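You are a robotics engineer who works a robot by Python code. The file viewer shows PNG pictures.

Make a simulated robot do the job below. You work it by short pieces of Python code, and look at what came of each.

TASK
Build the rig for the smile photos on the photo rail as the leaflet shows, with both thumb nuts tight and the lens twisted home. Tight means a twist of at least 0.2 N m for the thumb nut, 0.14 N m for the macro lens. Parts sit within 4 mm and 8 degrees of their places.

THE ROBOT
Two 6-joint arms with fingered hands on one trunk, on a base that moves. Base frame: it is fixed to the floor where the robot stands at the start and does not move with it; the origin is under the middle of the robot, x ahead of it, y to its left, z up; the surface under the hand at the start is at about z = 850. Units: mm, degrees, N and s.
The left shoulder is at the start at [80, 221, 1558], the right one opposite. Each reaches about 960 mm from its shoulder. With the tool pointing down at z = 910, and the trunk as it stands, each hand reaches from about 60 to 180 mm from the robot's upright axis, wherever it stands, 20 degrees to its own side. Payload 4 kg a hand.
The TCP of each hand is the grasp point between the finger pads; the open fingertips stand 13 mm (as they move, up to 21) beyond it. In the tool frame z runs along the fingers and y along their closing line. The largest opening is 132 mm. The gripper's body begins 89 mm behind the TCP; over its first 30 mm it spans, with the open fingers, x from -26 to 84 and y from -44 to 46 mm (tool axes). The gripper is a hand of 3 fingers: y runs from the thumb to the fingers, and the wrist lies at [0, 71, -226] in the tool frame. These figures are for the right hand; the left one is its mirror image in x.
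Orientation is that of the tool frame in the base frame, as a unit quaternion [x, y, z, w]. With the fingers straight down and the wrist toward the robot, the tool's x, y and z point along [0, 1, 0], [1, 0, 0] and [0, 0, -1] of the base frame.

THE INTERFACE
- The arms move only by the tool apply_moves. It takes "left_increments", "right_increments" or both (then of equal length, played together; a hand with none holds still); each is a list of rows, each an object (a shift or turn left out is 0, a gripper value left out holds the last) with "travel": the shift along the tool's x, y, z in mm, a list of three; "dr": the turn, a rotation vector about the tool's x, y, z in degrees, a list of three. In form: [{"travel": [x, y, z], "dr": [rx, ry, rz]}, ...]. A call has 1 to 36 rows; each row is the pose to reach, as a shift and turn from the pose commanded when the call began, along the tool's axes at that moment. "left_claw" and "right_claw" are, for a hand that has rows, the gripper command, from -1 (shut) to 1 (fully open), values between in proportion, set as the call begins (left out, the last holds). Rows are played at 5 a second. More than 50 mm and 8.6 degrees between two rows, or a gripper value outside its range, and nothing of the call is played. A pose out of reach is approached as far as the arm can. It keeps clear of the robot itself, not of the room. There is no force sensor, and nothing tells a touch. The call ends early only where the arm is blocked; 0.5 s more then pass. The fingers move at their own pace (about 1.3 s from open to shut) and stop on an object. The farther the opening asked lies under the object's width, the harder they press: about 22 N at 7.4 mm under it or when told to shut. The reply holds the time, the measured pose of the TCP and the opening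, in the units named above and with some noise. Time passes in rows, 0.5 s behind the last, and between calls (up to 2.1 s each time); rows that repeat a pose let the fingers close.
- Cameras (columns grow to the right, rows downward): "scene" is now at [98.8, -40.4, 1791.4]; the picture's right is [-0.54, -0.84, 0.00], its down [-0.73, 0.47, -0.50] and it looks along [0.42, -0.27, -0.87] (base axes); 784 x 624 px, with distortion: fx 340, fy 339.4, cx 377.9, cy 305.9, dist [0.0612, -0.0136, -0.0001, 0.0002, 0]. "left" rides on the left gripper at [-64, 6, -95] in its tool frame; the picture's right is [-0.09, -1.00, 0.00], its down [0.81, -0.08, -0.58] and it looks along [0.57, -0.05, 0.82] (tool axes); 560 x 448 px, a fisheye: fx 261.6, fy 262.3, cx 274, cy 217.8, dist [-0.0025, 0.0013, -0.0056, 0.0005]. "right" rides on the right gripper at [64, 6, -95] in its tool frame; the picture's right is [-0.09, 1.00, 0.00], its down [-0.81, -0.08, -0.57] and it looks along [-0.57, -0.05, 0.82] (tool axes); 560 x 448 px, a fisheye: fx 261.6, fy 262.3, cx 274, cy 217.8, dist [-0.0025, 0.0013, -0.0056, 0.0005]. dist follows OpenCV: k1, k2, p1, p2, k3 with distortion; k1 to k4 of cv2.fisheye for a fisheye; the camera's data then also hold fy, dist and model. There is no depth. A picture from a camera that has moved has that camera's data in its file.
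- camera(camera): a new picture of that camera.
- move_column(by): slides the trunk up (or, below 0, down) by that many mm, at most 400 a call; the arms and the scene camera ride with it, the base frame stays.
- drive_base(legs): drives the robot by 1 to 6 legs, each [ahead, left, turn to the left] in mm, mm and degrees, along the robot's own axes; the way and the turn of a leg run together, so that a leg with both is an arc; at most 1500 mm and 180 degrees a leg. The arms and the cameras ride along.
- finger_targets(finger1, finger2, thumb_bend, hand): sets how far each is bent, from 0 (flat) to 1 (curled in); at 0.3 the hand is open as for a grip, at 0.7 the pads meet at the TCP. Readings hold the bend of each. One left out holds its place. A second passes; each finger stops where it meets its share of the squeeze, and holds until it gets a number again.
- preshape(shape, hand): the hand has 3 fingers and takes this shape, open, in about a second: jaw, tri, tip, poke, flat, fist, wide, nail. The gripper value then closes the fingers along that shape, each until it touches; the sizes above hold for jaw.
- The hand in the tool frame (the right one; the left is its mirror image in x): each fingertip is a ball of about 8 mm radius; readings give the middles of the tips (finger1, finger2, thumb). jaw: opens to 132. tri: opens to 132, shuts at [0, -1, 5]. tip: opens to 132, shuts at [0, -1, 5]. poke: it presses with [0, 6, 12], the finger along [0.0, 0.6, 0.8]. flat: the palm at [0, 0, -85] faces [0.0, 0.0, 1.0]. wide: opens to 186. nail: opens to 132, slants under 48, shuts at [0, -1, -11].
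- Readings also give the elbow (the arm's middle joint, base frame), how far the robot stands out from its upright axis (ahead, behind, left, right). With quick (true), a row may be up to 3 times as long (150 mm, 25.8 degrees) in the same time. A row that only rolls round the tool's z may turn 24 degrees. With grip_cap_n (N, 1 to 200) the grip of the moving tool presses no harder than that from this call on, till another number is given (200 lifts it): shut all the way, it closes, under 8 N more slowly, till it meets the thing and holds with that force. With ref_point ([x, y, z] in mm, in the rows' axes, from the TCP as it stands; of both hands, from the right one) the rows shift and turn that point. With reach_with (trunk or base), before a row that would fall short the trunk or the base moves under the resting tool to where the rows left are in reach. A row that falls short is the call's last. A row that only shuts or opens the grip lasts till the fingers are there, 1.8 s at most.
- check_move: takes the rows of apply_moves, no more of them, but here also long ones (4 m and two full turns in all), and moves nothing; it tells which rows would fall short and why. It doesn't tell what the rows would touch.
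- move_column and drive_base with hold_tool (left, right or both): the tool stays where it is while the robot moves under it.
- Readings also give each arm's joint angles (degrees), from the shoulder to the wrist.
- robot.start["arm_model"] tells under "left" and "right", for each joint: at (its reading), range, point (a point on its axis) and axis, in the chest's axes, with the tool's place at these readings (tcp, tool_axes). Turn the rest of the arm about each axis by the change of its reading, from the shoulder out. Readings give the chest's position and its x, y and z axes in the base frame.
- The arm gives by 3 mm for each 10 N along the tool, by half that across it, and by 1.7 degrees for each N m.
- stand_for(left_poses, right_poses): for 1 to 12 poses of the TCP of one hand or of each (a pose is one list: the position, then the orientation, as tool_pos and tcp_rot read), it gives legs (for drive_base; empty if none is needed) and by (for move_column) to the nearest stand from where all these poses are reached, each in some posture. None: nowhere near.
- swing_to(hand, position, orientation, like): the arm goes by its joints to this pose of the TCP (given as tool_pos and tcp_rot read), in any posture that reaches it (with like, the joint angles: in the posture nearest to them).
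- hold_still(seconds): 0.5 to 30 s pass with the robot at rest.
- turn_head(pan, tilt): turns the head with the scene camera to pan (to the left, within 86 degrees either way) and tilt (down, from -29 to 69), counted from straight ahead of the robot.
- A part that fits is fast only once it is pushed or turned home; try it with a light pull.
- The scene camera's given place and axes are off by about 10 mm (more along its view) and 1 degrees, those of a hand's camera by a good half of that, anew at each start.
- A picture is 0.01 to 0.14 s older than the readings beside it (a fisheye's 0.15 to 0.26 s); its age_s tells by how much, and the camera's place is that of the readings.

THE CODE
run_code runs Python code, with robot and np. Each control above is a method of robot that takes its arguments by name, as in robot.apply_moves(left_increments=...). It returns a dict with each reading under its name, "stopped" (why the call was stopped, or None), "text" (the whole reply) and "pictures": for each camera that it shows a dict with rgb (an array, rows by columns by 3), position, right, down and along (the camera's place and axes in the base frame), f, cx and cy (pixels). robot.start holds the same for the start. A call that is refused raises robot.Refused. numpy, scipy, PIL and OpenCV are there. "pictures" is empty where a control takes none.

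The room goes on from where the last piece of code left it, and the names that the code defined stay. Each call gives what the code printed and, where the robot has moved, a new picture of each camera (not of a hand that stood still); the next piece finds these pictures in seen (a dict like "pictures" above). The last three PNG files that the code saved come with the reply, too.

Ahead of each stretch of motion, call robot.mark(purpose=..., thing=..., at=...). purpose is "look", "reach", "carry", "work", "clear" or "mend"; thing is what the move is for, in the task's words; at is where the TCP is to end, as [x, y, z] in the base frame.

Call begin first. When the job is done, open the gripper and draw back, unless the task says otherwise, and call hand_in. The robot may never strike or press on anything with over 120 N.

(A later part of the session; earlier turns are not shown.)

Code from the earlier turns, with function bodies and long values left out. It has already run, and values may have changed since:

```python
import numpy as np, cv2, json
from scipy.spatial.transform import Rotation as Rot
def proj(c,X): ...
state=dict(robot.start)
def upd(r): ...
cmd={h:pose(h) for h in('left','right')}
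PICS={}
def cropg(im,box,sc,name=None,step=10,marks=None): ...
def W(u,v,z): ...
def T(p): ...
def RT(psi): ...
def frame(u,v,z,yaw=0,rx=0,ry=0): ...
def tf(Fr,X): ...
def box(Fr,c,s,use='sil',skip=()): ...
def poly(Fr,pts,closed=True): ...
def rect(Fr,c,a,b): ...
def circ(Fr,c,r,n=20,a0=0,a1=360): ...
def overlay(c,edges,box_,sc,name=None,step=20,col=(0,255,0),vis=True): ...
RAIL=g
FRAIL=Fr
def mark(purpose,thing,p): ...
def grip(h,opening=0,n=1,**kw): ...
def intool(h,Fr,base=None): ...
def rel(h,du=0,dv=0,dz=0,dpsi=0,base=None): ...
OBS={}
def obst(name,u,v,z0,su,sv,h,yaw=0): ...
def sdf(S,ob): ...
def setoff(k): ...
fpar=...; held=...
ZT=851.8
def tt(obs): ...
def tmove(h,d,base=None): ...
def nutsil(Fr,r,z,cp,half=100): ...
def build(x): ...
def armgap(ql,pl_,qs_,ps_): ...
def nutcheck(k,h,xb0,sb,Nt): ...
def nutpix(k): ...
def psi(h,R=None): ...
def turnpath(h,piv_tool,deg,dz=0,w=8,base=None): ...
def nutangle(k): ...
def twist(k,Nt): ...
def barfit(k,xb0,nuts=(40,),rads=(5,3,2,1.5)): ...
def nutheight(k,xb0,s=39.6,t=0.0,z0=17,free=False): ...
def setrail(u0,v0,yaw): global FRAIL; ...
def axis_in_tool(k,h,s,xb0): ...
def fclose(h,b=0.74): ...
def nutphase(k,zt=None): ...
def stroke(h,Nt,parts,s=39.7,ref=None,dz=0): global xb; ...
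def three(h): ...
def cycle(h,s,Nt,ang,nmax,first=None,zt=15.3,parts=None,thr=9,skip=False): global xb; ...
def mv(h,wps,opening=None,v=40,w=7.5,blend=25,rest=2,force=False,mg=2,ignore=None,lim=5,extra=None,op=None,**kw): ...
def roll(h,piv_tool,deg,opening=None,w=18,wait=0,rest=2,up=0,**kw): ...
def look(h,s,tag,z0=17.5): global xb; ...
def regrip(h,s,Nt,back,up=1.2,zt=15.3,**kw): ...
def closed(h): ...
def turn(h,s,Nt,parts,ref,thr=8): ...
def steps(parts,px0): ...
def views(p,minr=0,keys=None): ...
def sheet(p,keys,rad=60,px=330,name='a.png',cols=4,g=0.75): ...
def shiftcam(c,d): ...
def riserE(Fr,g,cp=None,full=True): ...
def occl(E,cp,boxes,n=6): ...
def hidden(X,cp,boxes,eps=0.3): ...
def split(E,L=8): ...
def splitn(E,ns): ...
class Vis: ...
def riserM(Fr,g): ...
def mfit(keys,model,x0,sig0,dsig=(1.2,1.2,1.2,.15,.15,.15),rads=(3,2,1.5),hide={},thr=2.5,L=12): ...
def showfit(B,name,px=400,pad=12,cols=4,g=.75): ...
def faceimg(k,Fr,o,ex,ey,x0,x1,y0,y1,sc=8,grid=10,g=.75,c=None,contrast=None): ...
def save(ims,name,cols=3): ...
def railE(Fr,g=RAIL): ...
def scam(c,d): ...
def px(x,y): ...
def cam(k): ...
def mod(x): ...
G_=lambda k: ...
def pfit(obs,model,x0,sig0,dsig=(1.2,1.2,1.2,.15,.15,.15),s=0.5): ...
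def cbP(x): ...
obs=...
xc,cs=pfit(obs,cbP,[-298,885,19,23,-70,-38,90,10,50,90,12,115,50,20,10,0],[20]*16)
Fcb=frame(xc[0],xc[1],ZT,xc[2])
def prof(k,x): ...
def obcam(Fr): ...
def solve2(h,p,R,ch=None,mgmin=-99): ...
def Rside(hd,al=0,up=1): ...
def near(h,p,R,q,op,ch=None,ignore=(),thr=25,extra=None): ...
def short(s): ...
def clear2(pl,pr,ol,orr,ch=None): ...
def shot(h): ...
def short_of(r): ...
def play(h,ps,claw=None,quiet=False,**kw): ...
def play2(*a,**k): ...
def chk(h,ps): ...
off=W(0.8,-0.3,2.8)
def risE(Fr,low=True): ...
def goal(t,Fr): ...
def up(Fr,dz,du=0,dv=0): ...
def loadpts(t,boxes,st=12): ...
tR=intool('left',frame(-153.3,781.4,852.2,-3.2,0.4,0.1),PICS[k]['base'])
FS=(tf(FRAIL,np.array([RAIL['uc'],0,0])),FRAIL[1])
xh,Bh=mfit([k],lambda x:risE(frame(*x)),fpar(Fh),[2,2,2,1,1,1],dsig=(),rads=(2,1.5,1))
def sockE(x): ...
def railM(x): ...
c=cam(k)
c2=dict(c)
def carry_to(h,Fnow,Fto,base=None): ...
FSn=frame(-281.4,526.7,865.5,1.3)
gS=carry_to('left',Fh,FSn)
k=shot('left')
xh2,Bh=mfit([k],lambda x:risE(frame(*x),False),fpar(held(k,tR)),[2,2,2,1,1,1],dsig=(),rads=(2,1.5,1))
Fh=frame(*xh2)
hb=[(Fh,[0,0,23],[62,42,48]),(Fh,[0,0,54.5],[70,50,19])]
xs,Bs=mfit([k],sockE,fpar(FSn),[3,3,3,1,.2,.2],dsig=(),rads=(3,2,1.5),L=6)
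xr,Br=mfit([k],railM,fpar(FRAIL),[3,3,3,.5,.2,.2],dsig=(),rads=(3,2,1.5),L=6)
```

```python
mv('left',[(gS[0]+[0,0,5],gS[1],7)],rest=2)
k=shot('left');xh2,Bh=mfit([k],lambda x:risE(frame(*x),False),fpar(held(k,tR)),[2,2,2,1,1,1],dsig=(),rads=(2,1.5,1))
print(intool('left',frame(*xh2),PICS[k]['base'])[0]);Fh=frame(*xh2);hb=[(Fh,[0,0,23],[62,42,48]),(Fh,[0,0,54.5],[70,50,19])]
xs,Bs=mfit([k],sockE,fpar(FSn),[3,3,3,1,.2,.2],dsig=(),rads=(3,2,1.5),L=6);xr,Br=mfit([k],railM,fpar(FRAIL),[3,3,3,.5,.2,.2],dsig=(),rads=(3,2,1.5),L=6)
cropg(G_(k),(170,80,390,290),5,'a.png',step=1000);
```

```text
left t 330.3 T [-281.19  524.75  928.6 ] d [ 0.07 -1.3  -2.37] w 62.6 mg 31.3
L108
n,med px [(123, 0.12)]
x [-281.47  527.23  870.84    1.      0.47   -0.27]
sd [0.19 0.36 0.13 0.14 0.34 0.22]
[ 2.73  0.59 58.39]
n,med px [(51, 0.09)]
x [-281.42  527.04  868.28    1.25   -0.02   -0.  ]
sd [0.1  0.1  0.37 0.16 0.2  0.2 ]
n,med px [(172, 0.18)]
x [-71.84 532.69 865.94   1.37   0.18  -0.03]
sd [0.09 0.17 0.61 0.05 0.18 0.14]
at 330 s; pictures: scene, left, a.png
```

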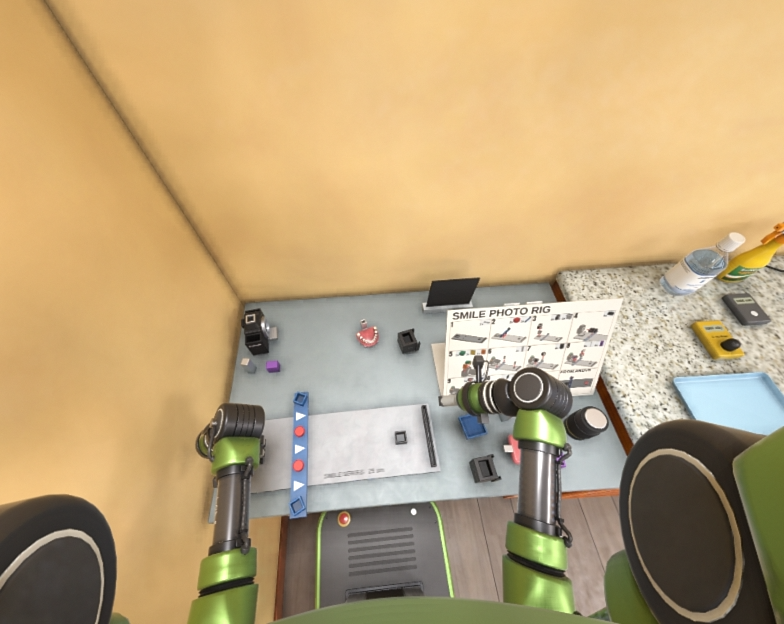

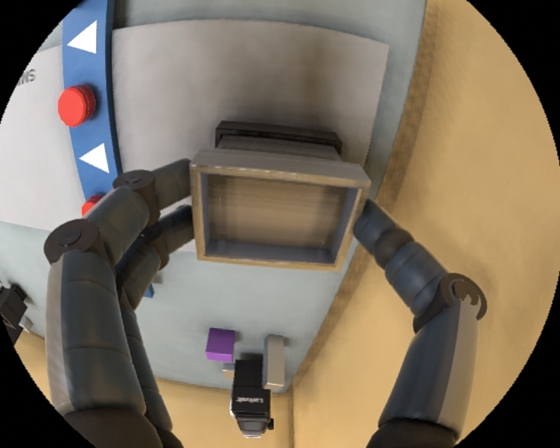

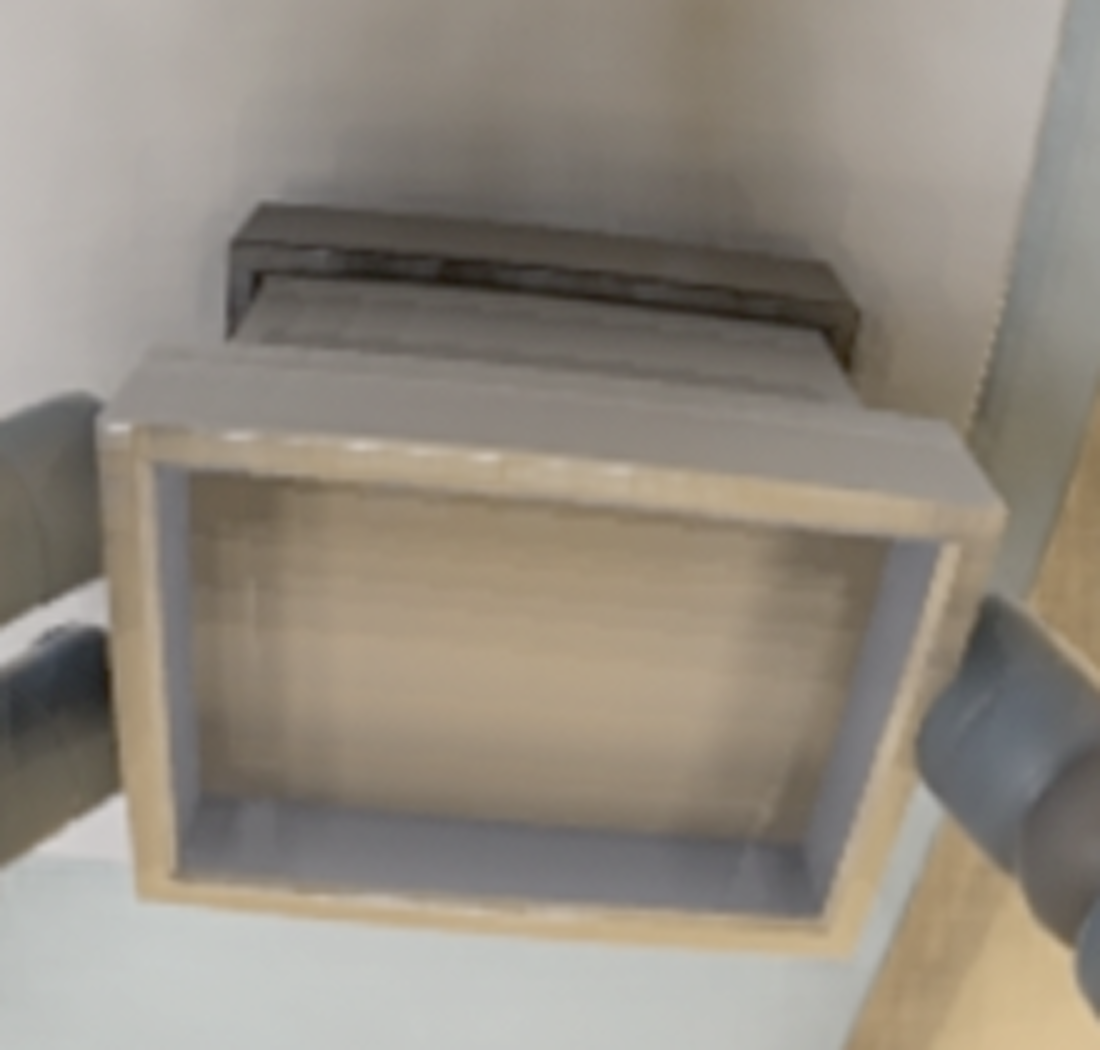

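```python
mv('left',[(gS[0]+[0,0,-1],gS[1],8)],rest=0)
mark('clear','riser',gS[0]+[0,0,60])
grip('left',80,2)
FRIS=frame(-281.3,527.0,866.0,1.2);obst('riser',-281.3,527,866,67.2,47.2,63,1.2)
pC=tf(Fcb,np.array([3,-25.5,87.]));RC=RT(-82)
mark('reach','camera body',pC)
mv('left',[(cmd['left'][0]+W(3,0,45),cmd['left'][1],25),(W(-275,640,1005),RT(-87)),(pC+W(2,-10,52),RC),(pC+[0,0,36]+off,RC,20)],blend=30,ignore=('riser',),op=80)
k=shot('left')
```

```text
left t 331.1 T [-282.13  524.43  925.5 ] d [-0.87 -1.63  0.53] w 62.6 mg 31.4
left t 332.5 pos [586.9  99.1 924.1] d_cmd [-1.56  1.35 -0.87] rot_err [ 0.01 -0.08 -0.27] w 80.0 stopped None q [  6.3 -24.9   0.  108.9 -40.2 -82.2 -90.6]
   T [-282.04  524.14  924.1 ] tips [[-12.7, 47.6, 4.9], [12.3, 48.0, 4.5], [0.3, -49.2, 4.1]]
left rows 13 margin 16.5 err 0.0 near {('camtop', 'fin'): (8, 12)} qend [  3.  28.   0.  58. -40. -90. -84.]
left t 335.6 T [-287.56  849.55  976.5 ] d [ 0.24 -1.2  -1.1 ] w 80.1 mg 16.5
L109
at 336 s; pictures: scene, left
```

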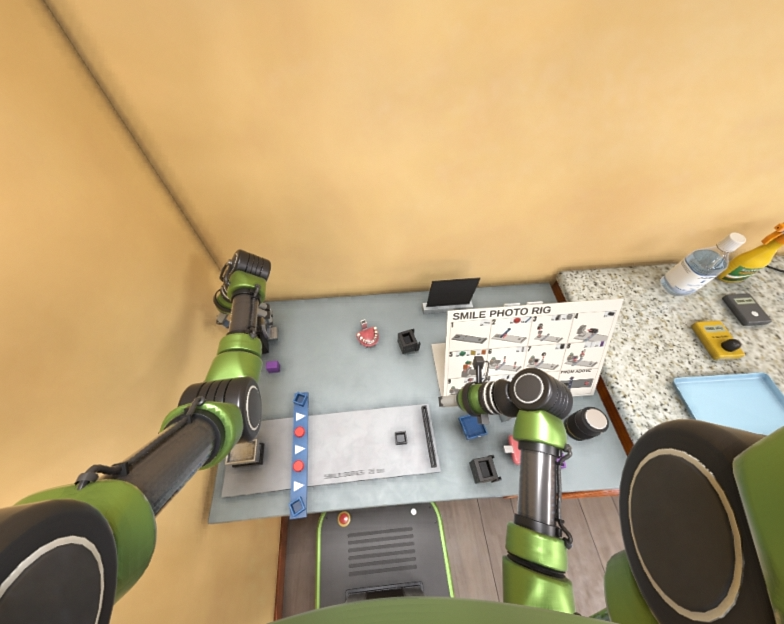

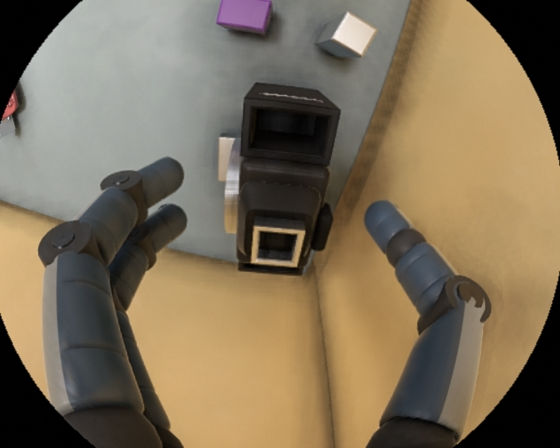

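```python
c=cam(k);P=cbP(xc);cropg((255*(c['rgb']/255.)**.5).astype(np.uint8),(205,70,355,290),6,'a.png',marks=proj(c,np.array(list(P.values()))));
```

```text
at 336 s; pictures: a.png
```

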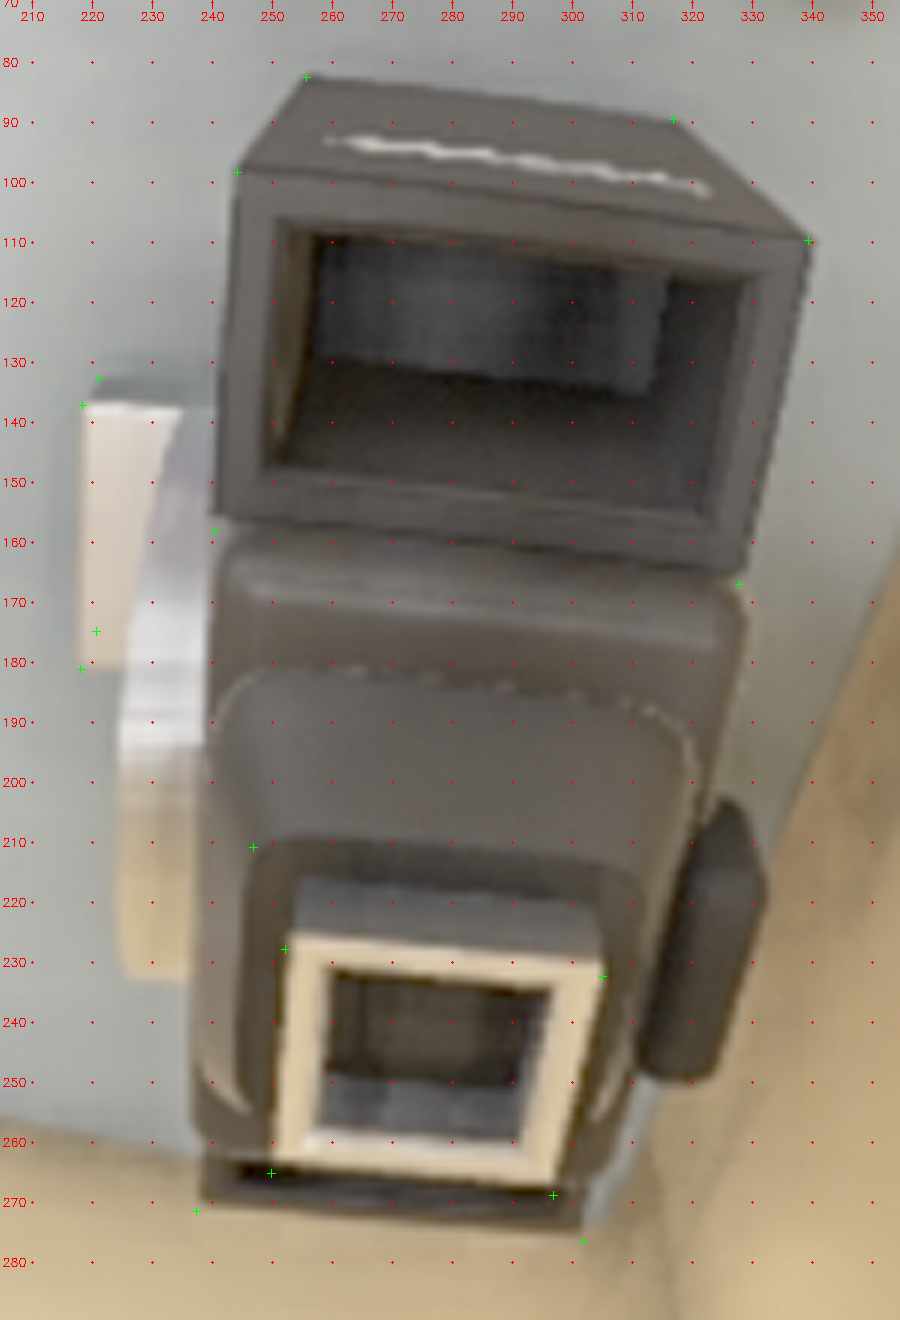

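```python
obs['L109']=dict(wft=(244,97.6),wbt=(340.2,109.2),wfb=(255.6,82),wbb=(317.2,89.6),wift=(240.2,155.3),wibt=(329,164.6),hfn=(253,224.6),hbn=(305,230),hff=(250,262.5),hbf=(297.2,267),cft=(237.6,269.6),cbt=(301.5,275),fnt=(218.3,136.4),fft=(217.6,180.6),fnb=(221,132.3))
obs['L57'].pop('wift');obs['L35'].pop('wft')
obs['L102']=dict(wfb=(383.5,145),wbb=(428,143.8),wbt=(475.5,183.5),wft=(423,186.5),wibt=(464.5,219),fnt=(354.6,191.8),fft=(352.3,226.3),cft=(396.5,297))
xc,cs=pfit(obs,cbP,xc,[20]*16,s=.4);Fcb=frame(xc[0],xc[1],ZT,xc[2]);i9=list(obs).index('L109');print(T(cs[i9]['position']-cam('L109')['position']))
save([faceimg('L109',Fcb,[0,0,xc[6]],[1,0,0],[0,1,0],-40,55,-75,-20,8,g=.5,c=cs[i9]),faceimg('L109',Fcb,[0,0,xc[11]],[1,0,0],[0,1,0],-40,55,-25,30,8,g=.5,c=cs[i9]),
faceimg('L21',Fcb,[32.7,0,0],[0,1,0],[0,0,1],-47,48,15,100,8,g=.6,c=cs[0]),faceimg('L57',Fcb,[0,0,xc[9]],[1,0,0],[0,1,0],-40,55,-25,60,8,g=.5,c=cs[1])],'a.png',2)
```

```text
L21 {'wft': 0.7, 'wfb': 0.6, 'wbb': 0.1, 'wift': 0.5, 'cft': 1.3, 'cbt': 0.7, 'cfb': 0.4, 'fnt': 0.4, 'fft': 0.3, 'fnb': 0.5, 'ffb': 0.4, 'hff': 0.3, 'hfn': 1.3}
L57 {'wft': 0.1, 'wibt': 0.3, 'cft': 1.1, 'cbt': 0.8, 'hfn': 0.1, 'hbn': 0.2, 'hbf': 0.2, 'hff': 0.4, 'fnt': 0.3, 'fft': 0.2}
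L35 {'wbt': 0.0, 'wbb': 0.2}
R9 {'wbt': 0.6, 'cft': 0.6, 'cfb': 0.6}
L109 {'wft': 0.3, 'wbt': 0.3, 'wfb': 0.1, 'wbb': 0.3, 'wift': 0.4, 'wibt': 0.6, 'hfn': 0.7, 'hbn': 0.4, 'hff': 0.4, 'hbf': 0.5, 'cft': 0.9, 'cbt': 0.4, 'fnt': 0.0, 'fft': 0.3, 'fnb': 0.4}
L102 {'wfb': 0.5, 'wbb': 0.2, 'wbt': 0.6, 'wft': 0.8, 'wibt': 1.3, 'fnt': 0.7, 'fft': 0.3, 'cft': 1.2}
x [-294.9  875.6    7.8   22.9  -66.   -35.9   88.4   13.5   47.4   88.5   12.5  114.9   49.4   20.1   12.5    0.6]
sd [0.8 0.7 0.1 0.1 0.3 0.3 0.5 0.6 0.4 0.6 0.1 0.5 0.3 0.2 0.6 0.2]
[0.14 0.51 0.33]
at 336 s; pictures: a.png
```

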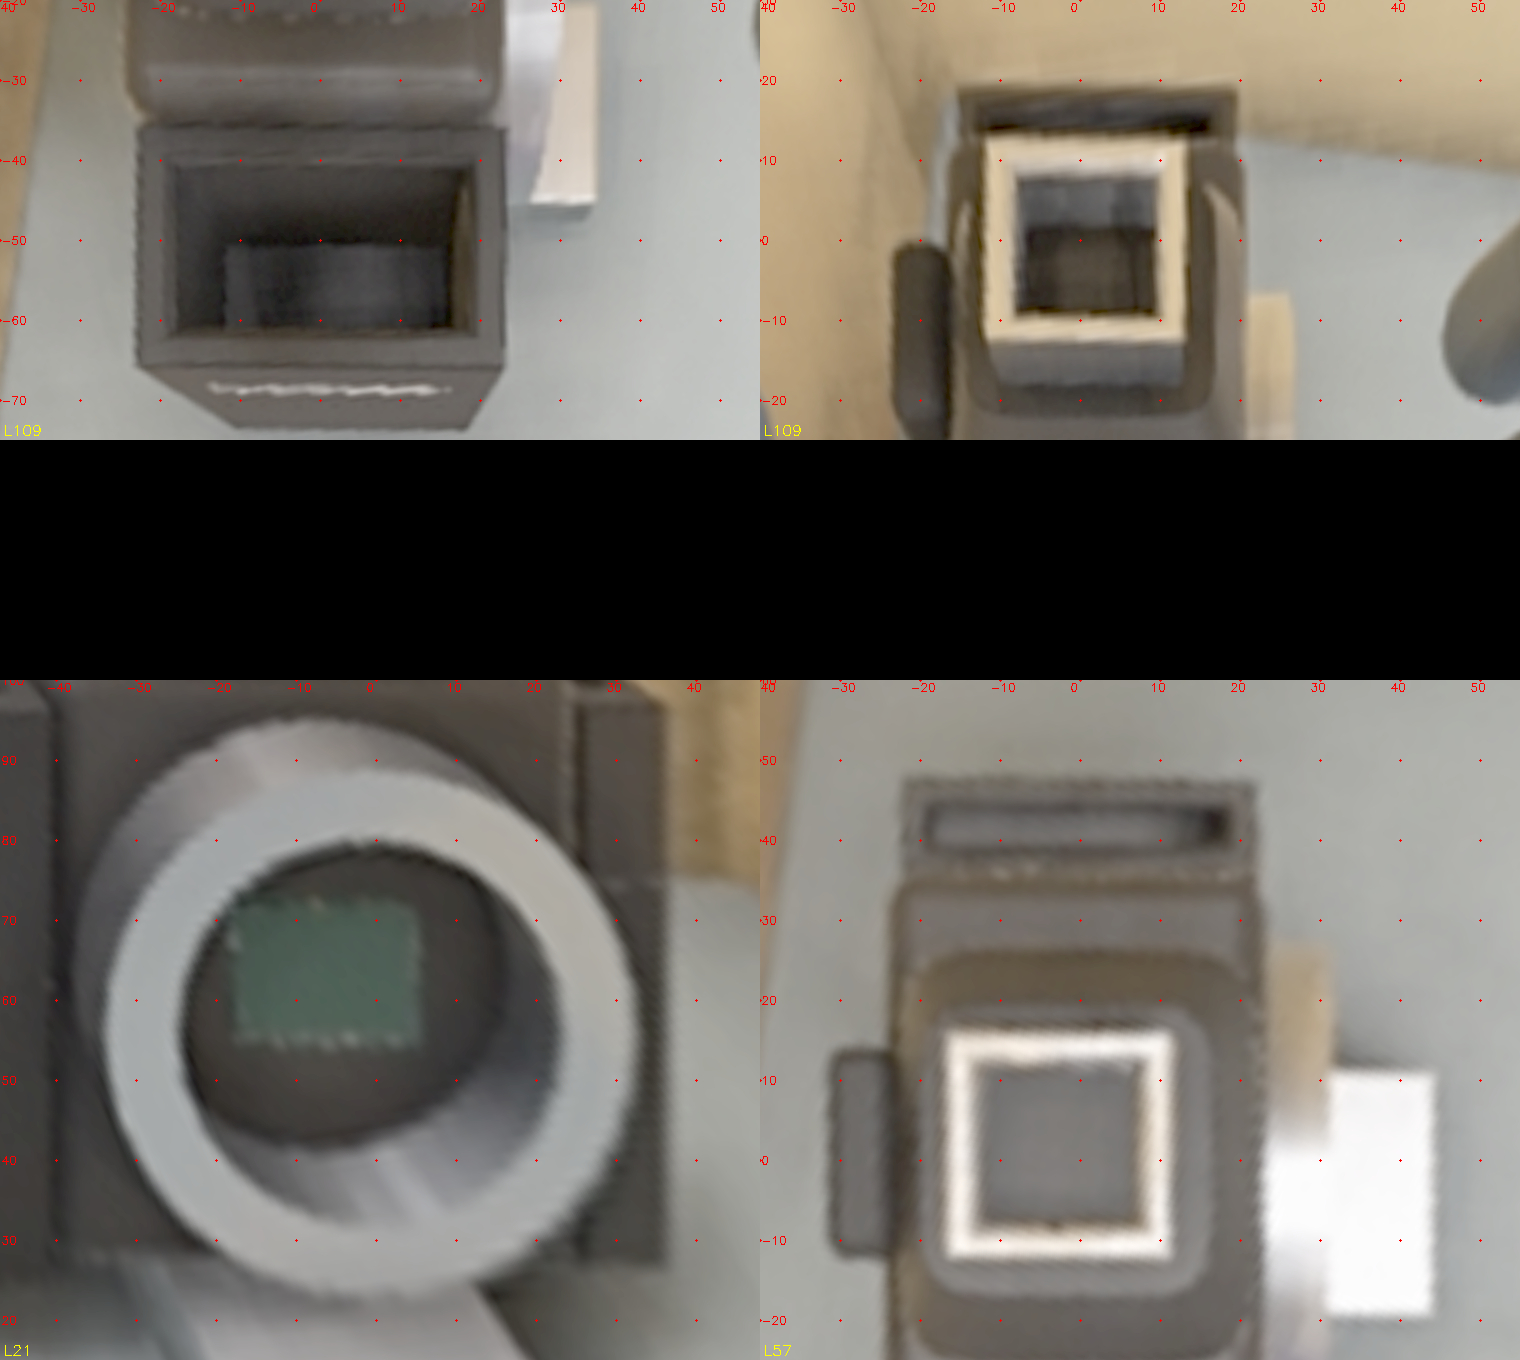

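```python
off=setoff(k)-(cs[i9]['position']-cam('L109')['position']);print(T(off));obcam(Fcb)
pC=tf(Fcb,np.array([3,-25.5,86.3]));RC=RT(-82.2)
mv('left',[(pC+off,RC,18)],rest=1,ignore=('camera','camtop','camring'))
grip('left',0,4,grip_cap_n=200)
k=shot('left')
```

```text
[0.19 0.48 1.03]
left rows 4 margin 26.1 err 0.0 near {} qend [  3.  30.   0.  47. -40. -83. -79.]
left t 337.1 T [-289.71  849.04  939.4 ] d [-1.44 -2.24  0.27] w 80.1 mg 26.1
left t 339.9 pos [897.2   2.2 939.1] d_cmd [-1.56  2.08 -0.03] rot_err [-0.22  0.14  0.23] w 46.6 stopped None q [  3.   28.6   0.   50.4 -39.8 -84.2 -79.6]
   T [-289.74  849.13  939.1 ] tips [[-12.4, 26.2, 5.2], [12.1, 33.7, 5.2], [0.1, -33.1, 4.3]]
L110
at 340 s; pictures: scene, left
```

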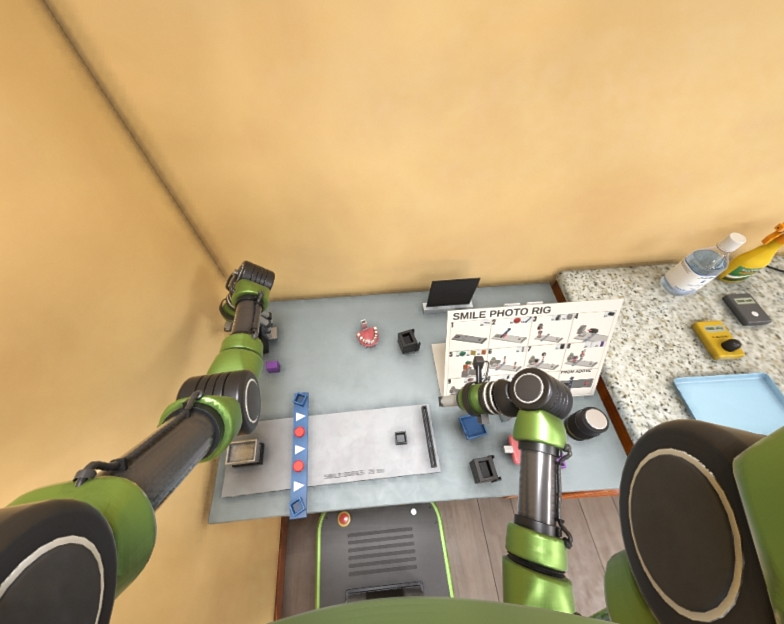

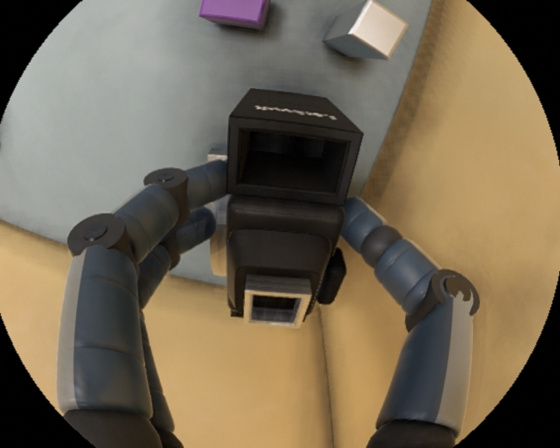

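```python
CB=dict(t=22.9,yw0=-66.0,yw1=-35.9,zw=88.4,zb=13.5,yc1=47.4,hs=12.5,zh=114.9,xh=.6,xf=49.4,zf=12.5,xr=32.4,za=56.0)
def camB(Fr):
    g=CB;return [(Fr,[0,(g['yw0']+g['yw1'])/2,(g['zw']+g['zb'])/2],[2*g['t'],g['yw1']-g['yw0'],g['zw']-g['zb']]),(Fr,[0,0,53],[45.4,71,79]),(Fr,[0,41.7,(g['zw']+g['zb'])/2],[2*g['t'],11.4,g['zw']-g['zb']]),
      (Fr,[0,0,100],[38,40,16]),(Fr,[g['xh'],0,111.5],[25,25,6.8]),(Fr,[19.4,0,6.25],[60,40,12.5]),(Fr,[27.5,0,56],[9.5,48,48]),(Fr,[27.5,0,56],[9.5,64,20]),(Fr,[27.5,0,56],[9.5,20,64]),(Fr,[-27,0,94],[8,25,15])]
def camE(Fr,foot=True,ring=False,slot=False):
    Bx=camB(Fr);E=[e for e in box(*Bx[0],'sil') if (Fr[1].T@((e[0]+e[1])/2-Fr[0]))[1]<-37]+rect(Fr,[CB['xh'],0,CB['zh']],25,25)
    if foot:E+=poly(Fr,[[30,-20,12.5],[49.4,-20,12.5],[49.4,20,12.5],[30,20,12.5]],False)
    if slot:E+=[e for e in box(*Bx[2],'sil') if (Fr[1].T@((e[0]+e[1])/2-Fr[0]))[1]>37]
    if ring:
        Fq=(tf(Fr,np.array([CB['xr'],0,CB['za']])),Fr[1]@np.array([[0,0,1],[1,0,0],[0,1,0.]]));E+=circ(Fq,[0,0,0],33.3,28)+circ(Fq,[0,0,0],24,24)
    return E,Bx
x,B=mfit([k],lambda x:camE(frame(*x),False),fpar(Fcb),[3,3,3,3,2,2],dsig=(),rads=(6,4,2,1.5));showfit(B,'a.png',900,g=.5)
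tC=intool('left',frame(*x),PICS[k]['base']);print(tC[0])
```

```text
n,med px [(120, 0.19)]
x [-295.37  875.55  854.26    7.24   -0.11    0.32]
sd [0.22 0.08 0.13 0.11 0.09 0.12]
[26.19 -2.67 84.69]
at 340 s; pictures: a.png
```

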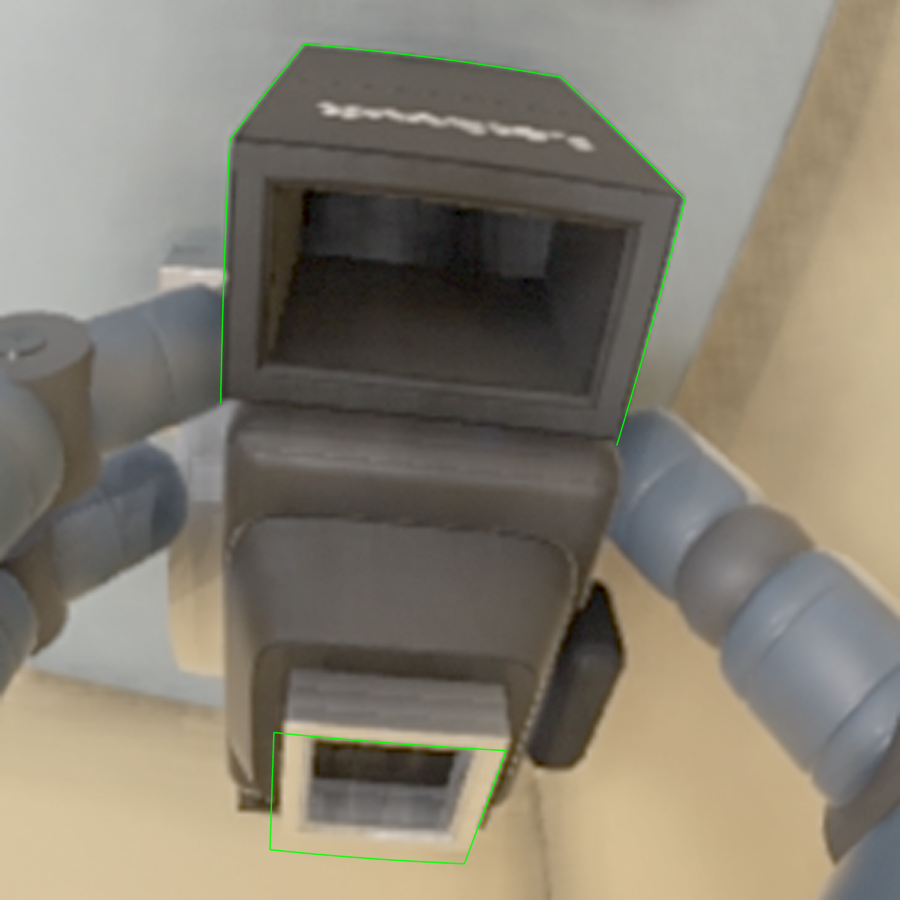

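```python
k0=k;tC=intool('left',frame(-295.1,875.6,ZT+1,7.5),PICS[k]['base'])
FCT=(tf(FRIS,np.array([-19.4,0,51.])),FRIS[1])
mark('carry','camera body',goal(tC,FCT)[0])
mv('left',[rel('left',1,0,22)],v=10,rest=2)
k=shot('left');print(state['left_fingertips'])
save([cropg((255*(PICS[a]['rgb']/255.)**.5).astype(np.uint8),(195,75,375,335),4.4) for a in(k0,k)],'a.png')
```

```text
left t 341.3 T [-288.54  849.01  962.2 ] d [-1.27 -2.26  1.07] w 44.1 mg 27.9
L111
[[-12.3, 26.6, 5.6], [11.6, 28.9, 5.2], [0.0, -32.6, 4.0]]
at 341 s; pictures: scene, left, a.png
```

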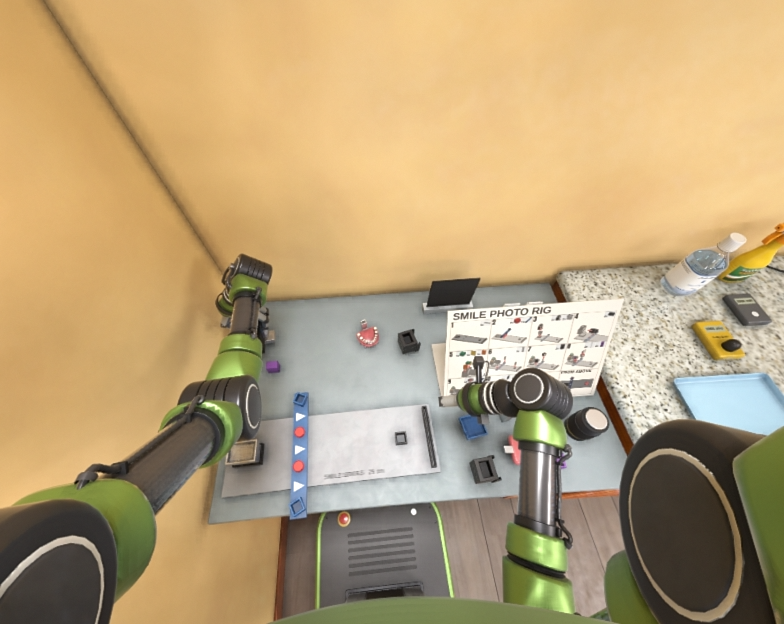

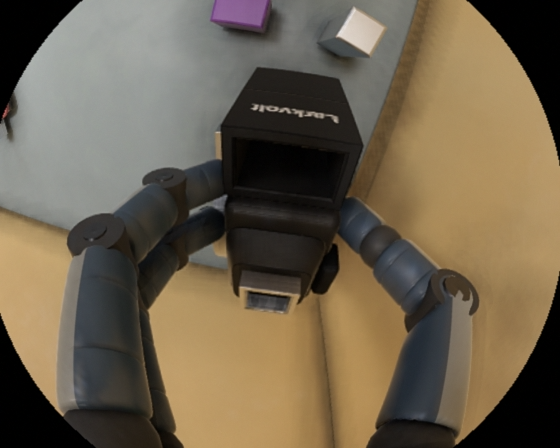

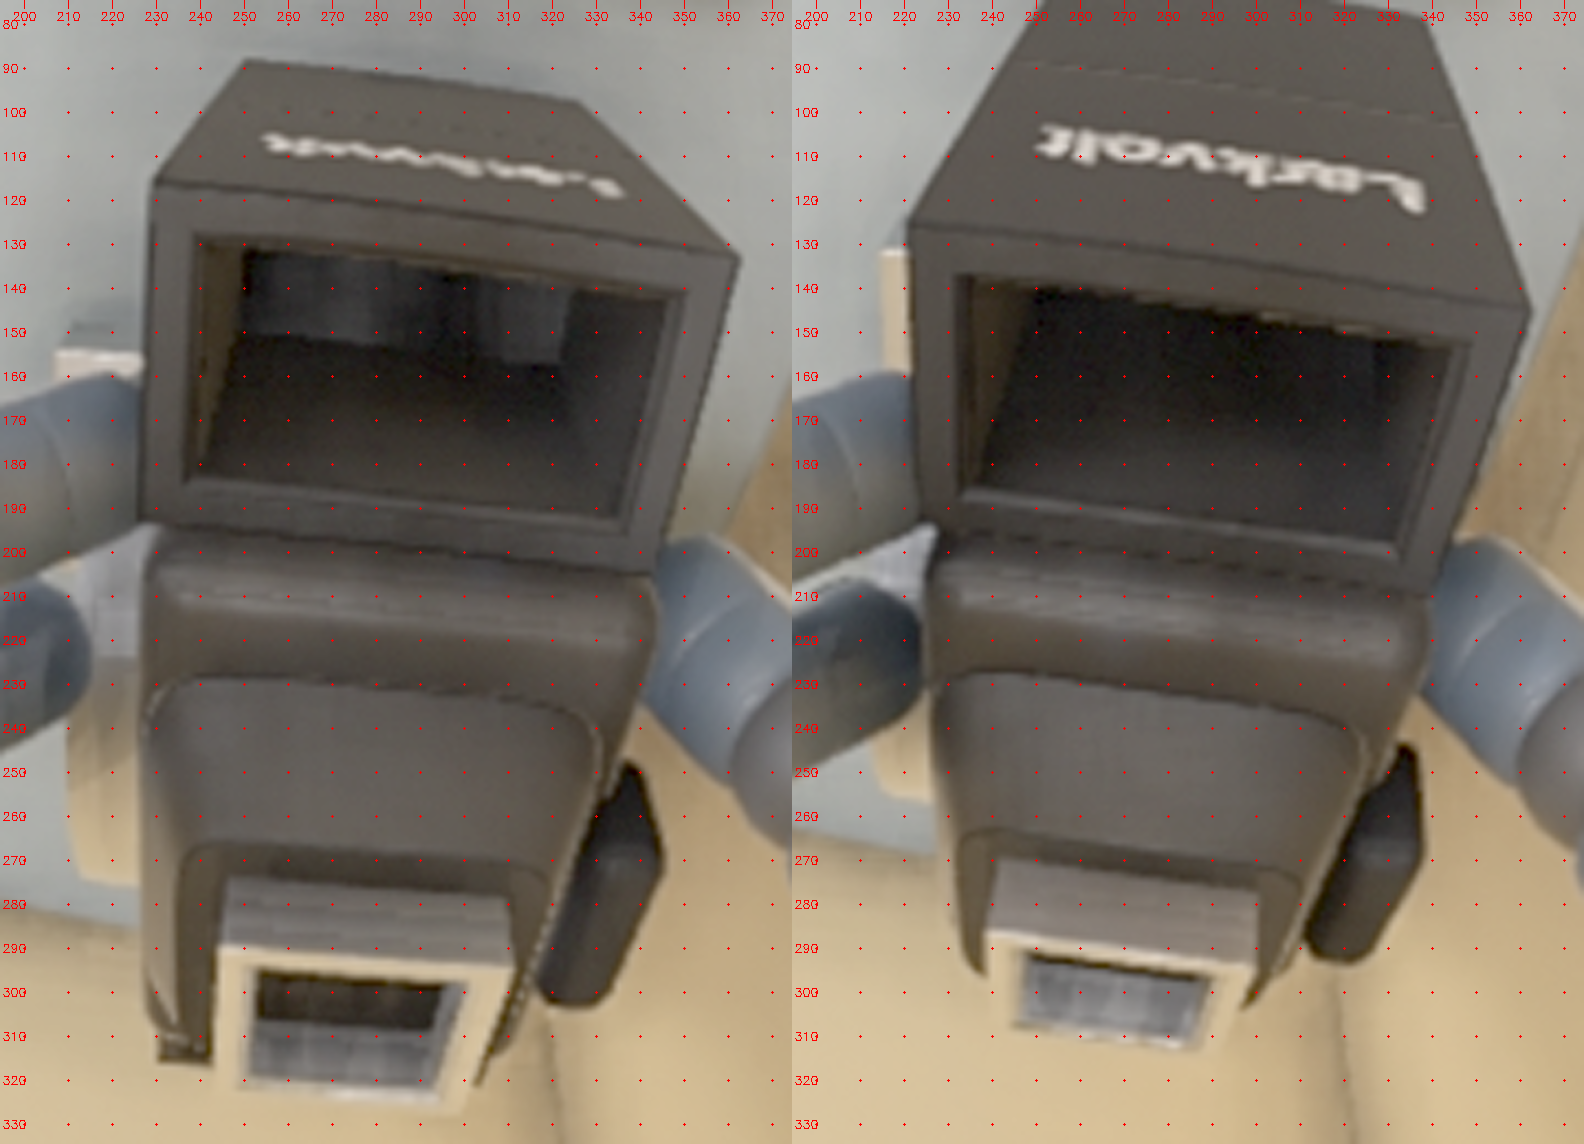

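```python
def cbP6(x):
    Fr=frame(*x);g=CB;t=g['t'];hs=g['hs'];xh=g['xh']
    P=dict(wft=[t,g['yw0'],g['zw']],wfb=[t,g['yw0'],g['zb']],wbb=[-t,g['yw0'],g['zb']],wbt=[-t,g['yw0'],g['zw']],wift=[t,g['yw1'],g['zw']],wibt=[-t,g['yw1'],g['zw']],cft=[t,g['yc1'],g['zw']],cbt=[-t,g['yc1'],g['zw']],cfb=[t,g['yc1'],g['zb']],cbb=[-t,g['yc1'],g['zb']],
      fnt=[49.4,-20,12.5],fft=[49.4,20,12.5],fnb=[49.4,-20,0],ffb=[49.4,20,0],hff=[xh+hs,hs,g['zh']],hfn=[xh+hs,-hs,g['zh']],hbn=[xh-hs,-hs,g['zh']],hbf=[xh-hs,hs,g['zh']])
    return {k:tf(Fr,np.array(v,float)) for k,v in P.items()}
cropg((255*(PICS[k]['rgb']/255.)**.5).astype(np.uint8),(195,55,375,335),4.4,'a.png')
x0_,_=pfit({k0:dict(wft=(229,115),wbt=(363,132.7),wfb=(250.2,87.8),wbb=(326,97.5),hfn=(243.8,288.8),hbn=(311.5,293.8),fnt=(207,154))},cbP6,fpar(Fcb),[20]*6,dsig=())
x,_=pfit({k:dict(wft=(220.5,124.3),wbt=(362.7,145),wfb=(257,67.5),wbb=(338,79),hfn=(238.3,285.7),hbn=(300.6,291.3),fnt=(215,131))},cbP6,fpar(Fcb),[20]*6,dsig=())
Fn=frame(*x);print([T(tf(Fn,np.array(p,float))).round(1) for p in([49.4,20,0],[-10.6,20,0],[49.4,-20,0],[0,47.4,13.5])])
p,R=PICS[k]['base'];print([(Fn[1].T@(p+R@np.array(t_)-Fn[0])).round(1) for t_ in state['left_fingertips']])
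F0_=frame(*x0_);p,R=PICS[k0]['base'];print([(F0_[1].T@(p+R@np.array(t_)-F0_[0])).round(1) for t_ in PICS[k0]['state']['left_fingertips']])
```

```text
L110 {'wft': 0.9, 'wbt': 0.7, 'wfb': 0.5, 'wbb': 0.2, 'hfn': 0.4, 'hbn': 0.2, 'fnt': 0.4}
x [-295.8  875.9  852.5    7.6    0.1    0.2]
sd [0.3 0.3 0.3 0.2 0.2 0.2]
L111 {'wft': 1.8, 'wbt': 0.7, 'wfb': 0.4, 'wbb': 0.5, 'hfn': 0.3, 'hbn': 2.3, 'fnt': 0.3}
x [-297.5  856.1  869.7    8.1  -12.2    4.1]
sd [0.4 0.3 0.4 0.3 0.2 0.2]
[array([-251.6,  882. ,  862. ]), array([-310.9,  874. ,  866.3]), array([-245.7,  843.3,  870.4]), array([-303.8,  904.8,  872.9])]
[array([ 28.6, -39.1,  82.7]), array([ 30.7, -15.9,  88.2]), array([-30.6, -26.8,  82.5])]
[array([ 29. , -38.7,  81.5]), array([ 36.4, -14.1,  81.5]), array([-30.3, -26.6,  82. ])]
at 341 s; pictures: a.png
```

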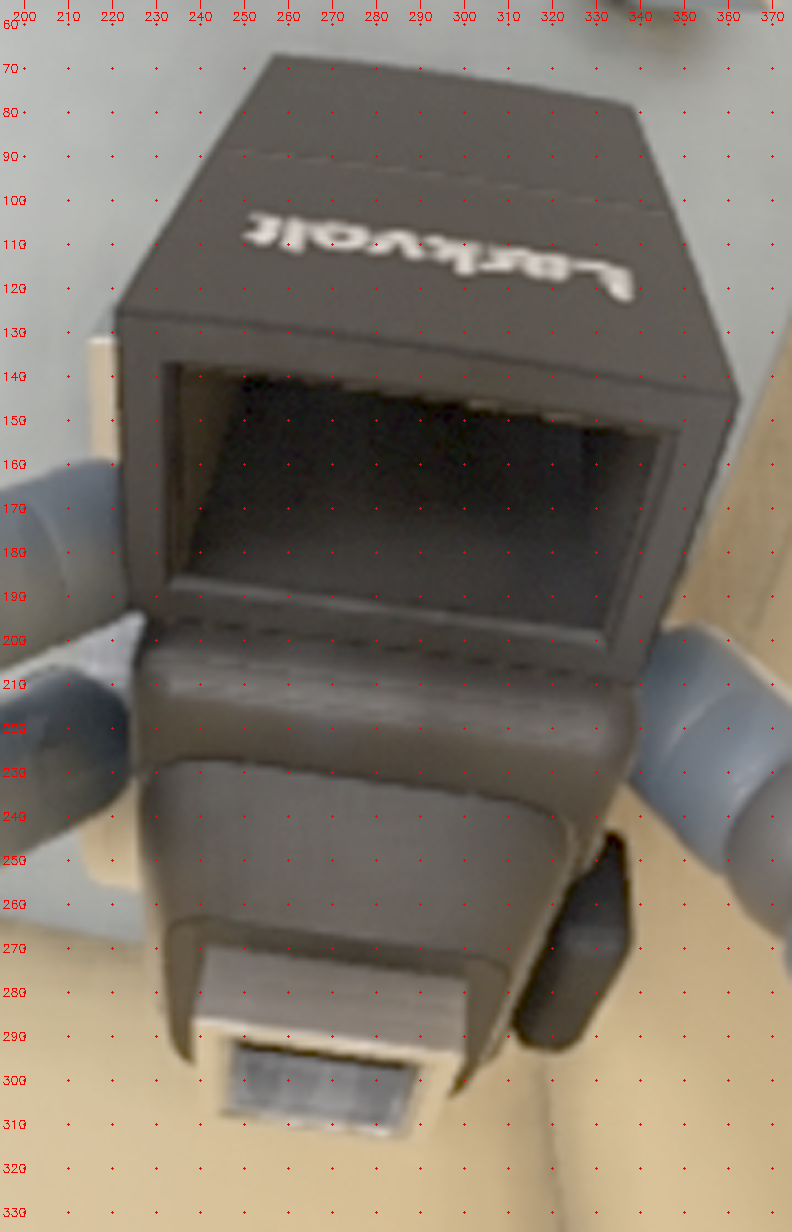

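```python
k1=k;tC=intool('left',Fn,PICS[k]['base']);off=setoff(k)
Fl=frame(-292,868,ZT+24,7);g_=goal(tC,Fl);print(T(g_[0]),T(cmd['left'][0]))
gT=goal(tC,FCT);print(short(solve2('left',*gT)))
exC=loadpts(tC,[([0,-9.3,51],[46,113.4,75]),([19.4,0,6],[60,40,12])])
for nm in('camera','camtop','camring','camfoot'):OBS.pop(nm,None)
chk('left',[(g_[0]+off,g_[1]),(gT[0]+[0,0,40],gT[1]),gT])
mv('left',[(g_[0]+off,g_[1])],v=12,w=3,rest=3,ignore=(),extra=exC,lim=3)
k=shot('left');print(state['left_fingertips'])
save([cropg((255*(PICS[a]['rgb']/255.)**.5).astype(np.uint8),(195,55,375,335),4.2) for a in(k1,k)],'a.png')
```

```text
[-287.01  840.42  964.57] [-287.27  851.27  961.13]
[[22, -37, 129, -31, -70, -103]]
left hand would fall short: row 2, 3 (row 2: the arm would meet the robot's body; short by 44.0 mm and 1.0 degrees; no clear posture reaches the last pose from here; it does with the base 71.0 mm ahead and 71.0 to the left; it does with the tool turned by [14.0, -4.0, 3.0] degrees about the base axes; with reach_with the robot looks for a place from which the rows are in reach)
left fingertips at the last pose, as now bent (base frame): [[548.0, 101.0, 998.0], [570.0, 92.0, 1004.0], [578.0, 155.0, 999.0]]
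left rows 6 margin 28.0 err 0.0 near {('table', 'load'): (11, 0), ('post1', 'load'): (12, 0)} qend [  4.  17.   0.  72. -37. -81. -80.]
left t 343.2 T [-288.06  842.31  963.  ] d [-1.97 -0.76 -0.66] w 44.1 mg 28.0
L112
[[-12.3, 26.6, 5.6], [11.6, 28.9, 5.2], [-0.4, -32.6, 3.1]]
at 343 s; pictures: scene, left, a.png
```

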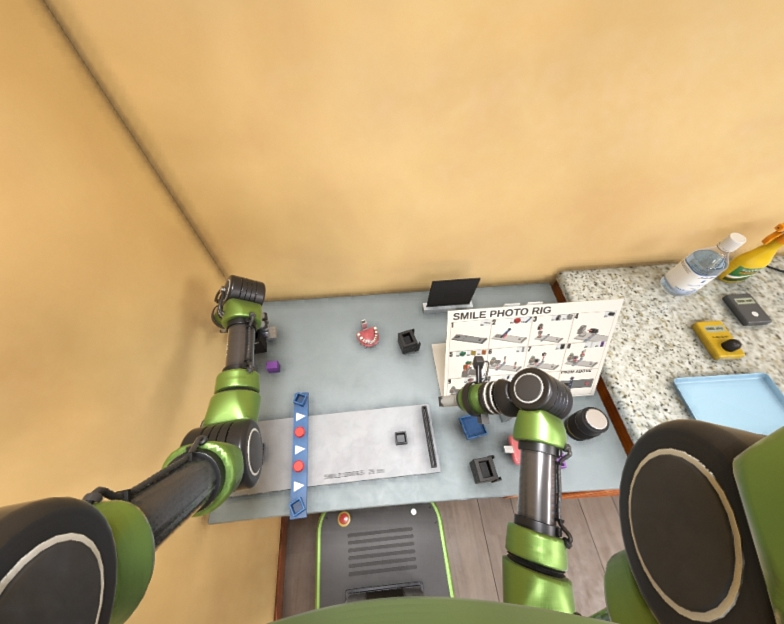

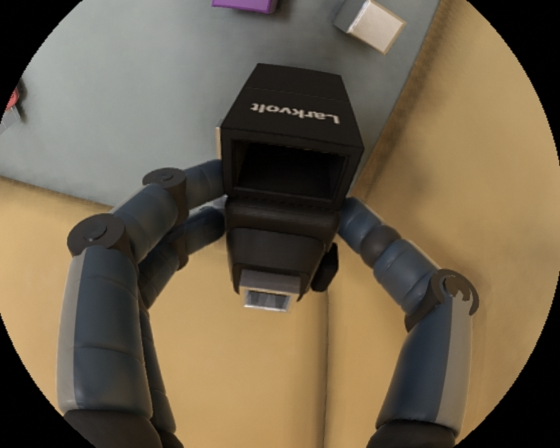

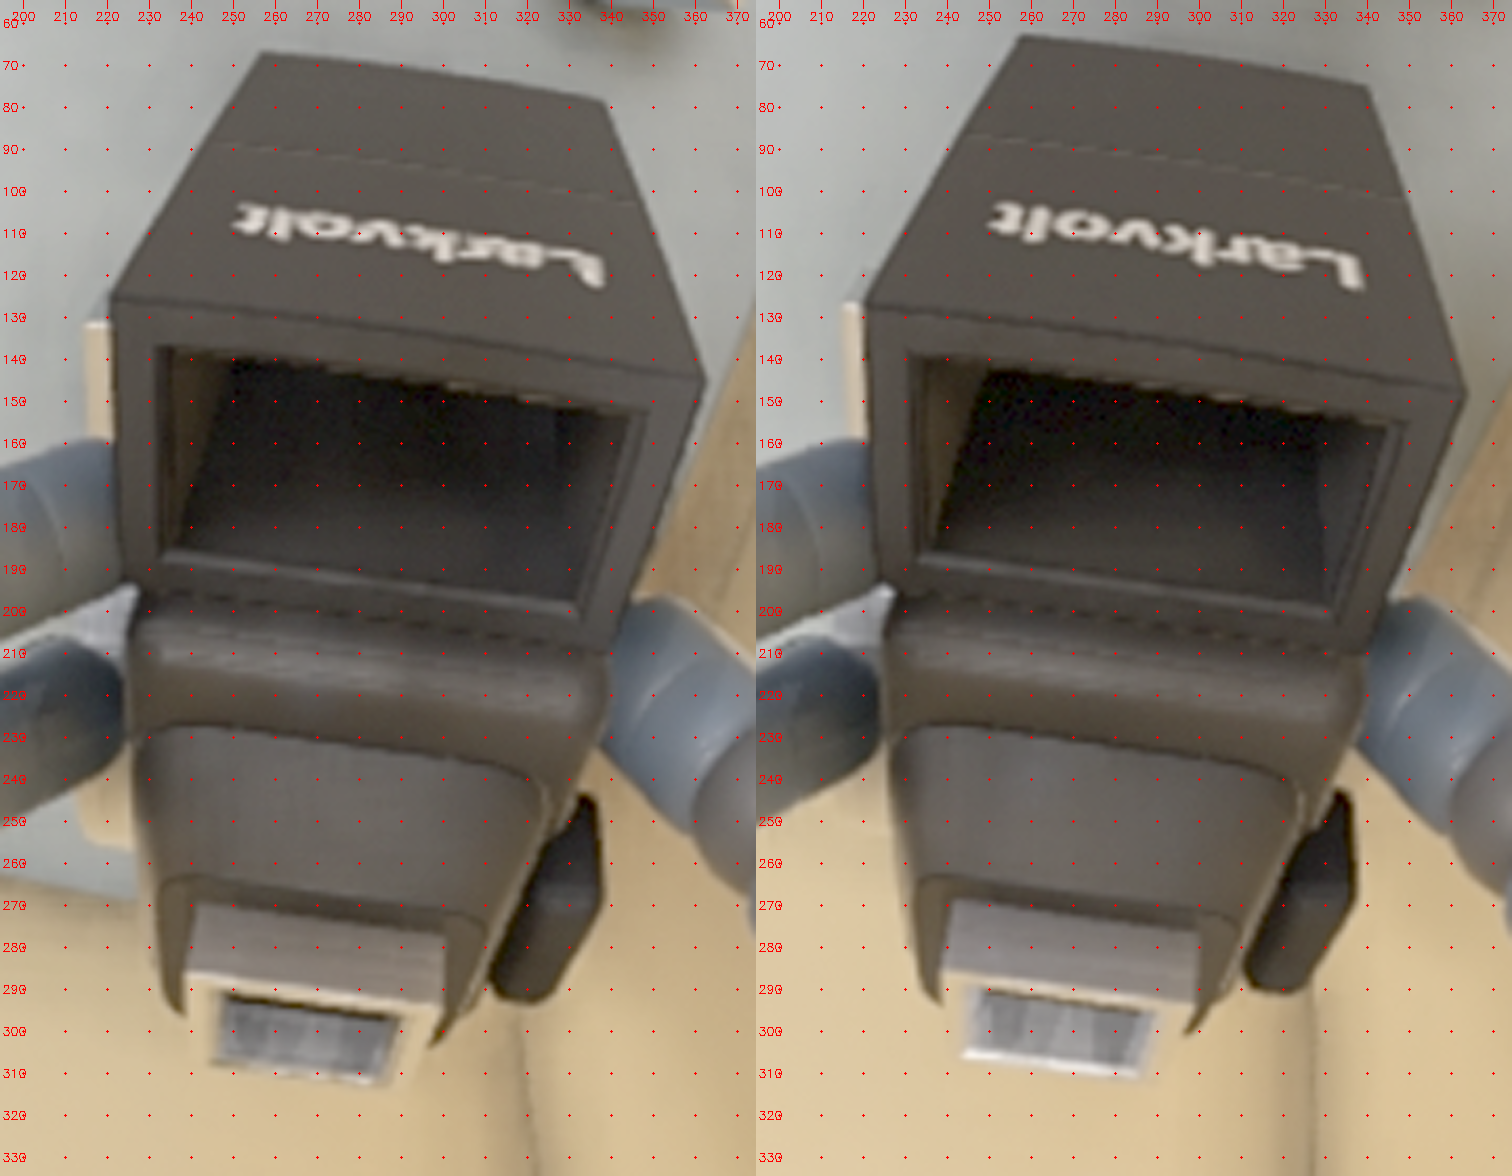

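```python
k2=k
def camfit(k,F0,rads=(3,2,1.5),show=None):
    def m(x):
        Fr=frame(*x);Bx=camB(Fr);g=CB
        E=[e for e in box(*Bx[0],'sil') if (Fr[1].T@((e[0]+e[1])/2-Fr[0]))[1]<-37]
        E+=poly(Fr,[[g['xh']-12.5,-12.5,g['zh']],[g['xh']+12.5,-12.5,g['zh']]],False)+poly(Fr,[[49.4,-8,12.5],[49.4,-20,12.5]],False)
        for s in(-1,1):E+=poly(Fr,[[g['xh']+s*12.5,-12.5,109],[g['xh']+s*12.5,-12.5,g['zh']]],False)
        return E,Bx
    x,B=mfit([k],m,fpar(F0),[3,3,3,3,3,3],dsig=(),rads=rads)
    if show:showfit(B,show,800,g=.5)
    t=intool(PICS[k]['h'],frame(*x),PICS[k]['base']);print('in hand',t[0].round(2),Rot.from_matrix(t[1]@tC[1].T).as_rotvec(degrees=True).round(2));return frame(*x),t
_,t1=camfit(k1,held(k1,tC));_,t2=camfit(k2,held(k2,tC),(6,3,2,1.5))
upd(robot.hold_still(seconds=1.5));k=shot('left');_,t3=camfit(k,held(k,t2),(5,3,2,1.5),'a.png');print(state['left_fingertips'])
```

```text
n,med px [(129, 0.1)]
x [-297.11  855.57  871.54    8.12  -12.33    4.2 ]
sd [0.17 0.09 0.08 0.11 0.09 0.09]
in hand [ 8.32 -8.14 90.45] [ 0.08 -0.17  0.03]
n,med px [(127, 0.07)]
x [-292.51  865.67  875.12    6.74   -2.23    0.33]
sd [0.17 0.08 0.09 0.12 0.09 0.08]
in hand [ 4.95 -8.24 90.97] [ 0.21 -2.25  0.26]
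L113
n,med px [(127, 0.07)]
x [-292.47  865.49  875.09    6.74   -2.25    0.34]
sd [0.17 0.08 0.09 0.12 0.09 0.08]
in hand [ 4.94 -8.25 90.98] [ 0.22 -2.27  0.25]
[[-12.3, 26.6, 5.6], [11.6, 28.9, 5.2], [-0.4, -32.6, 3.1]]
at 345 s; pictures: scene, a.png
```

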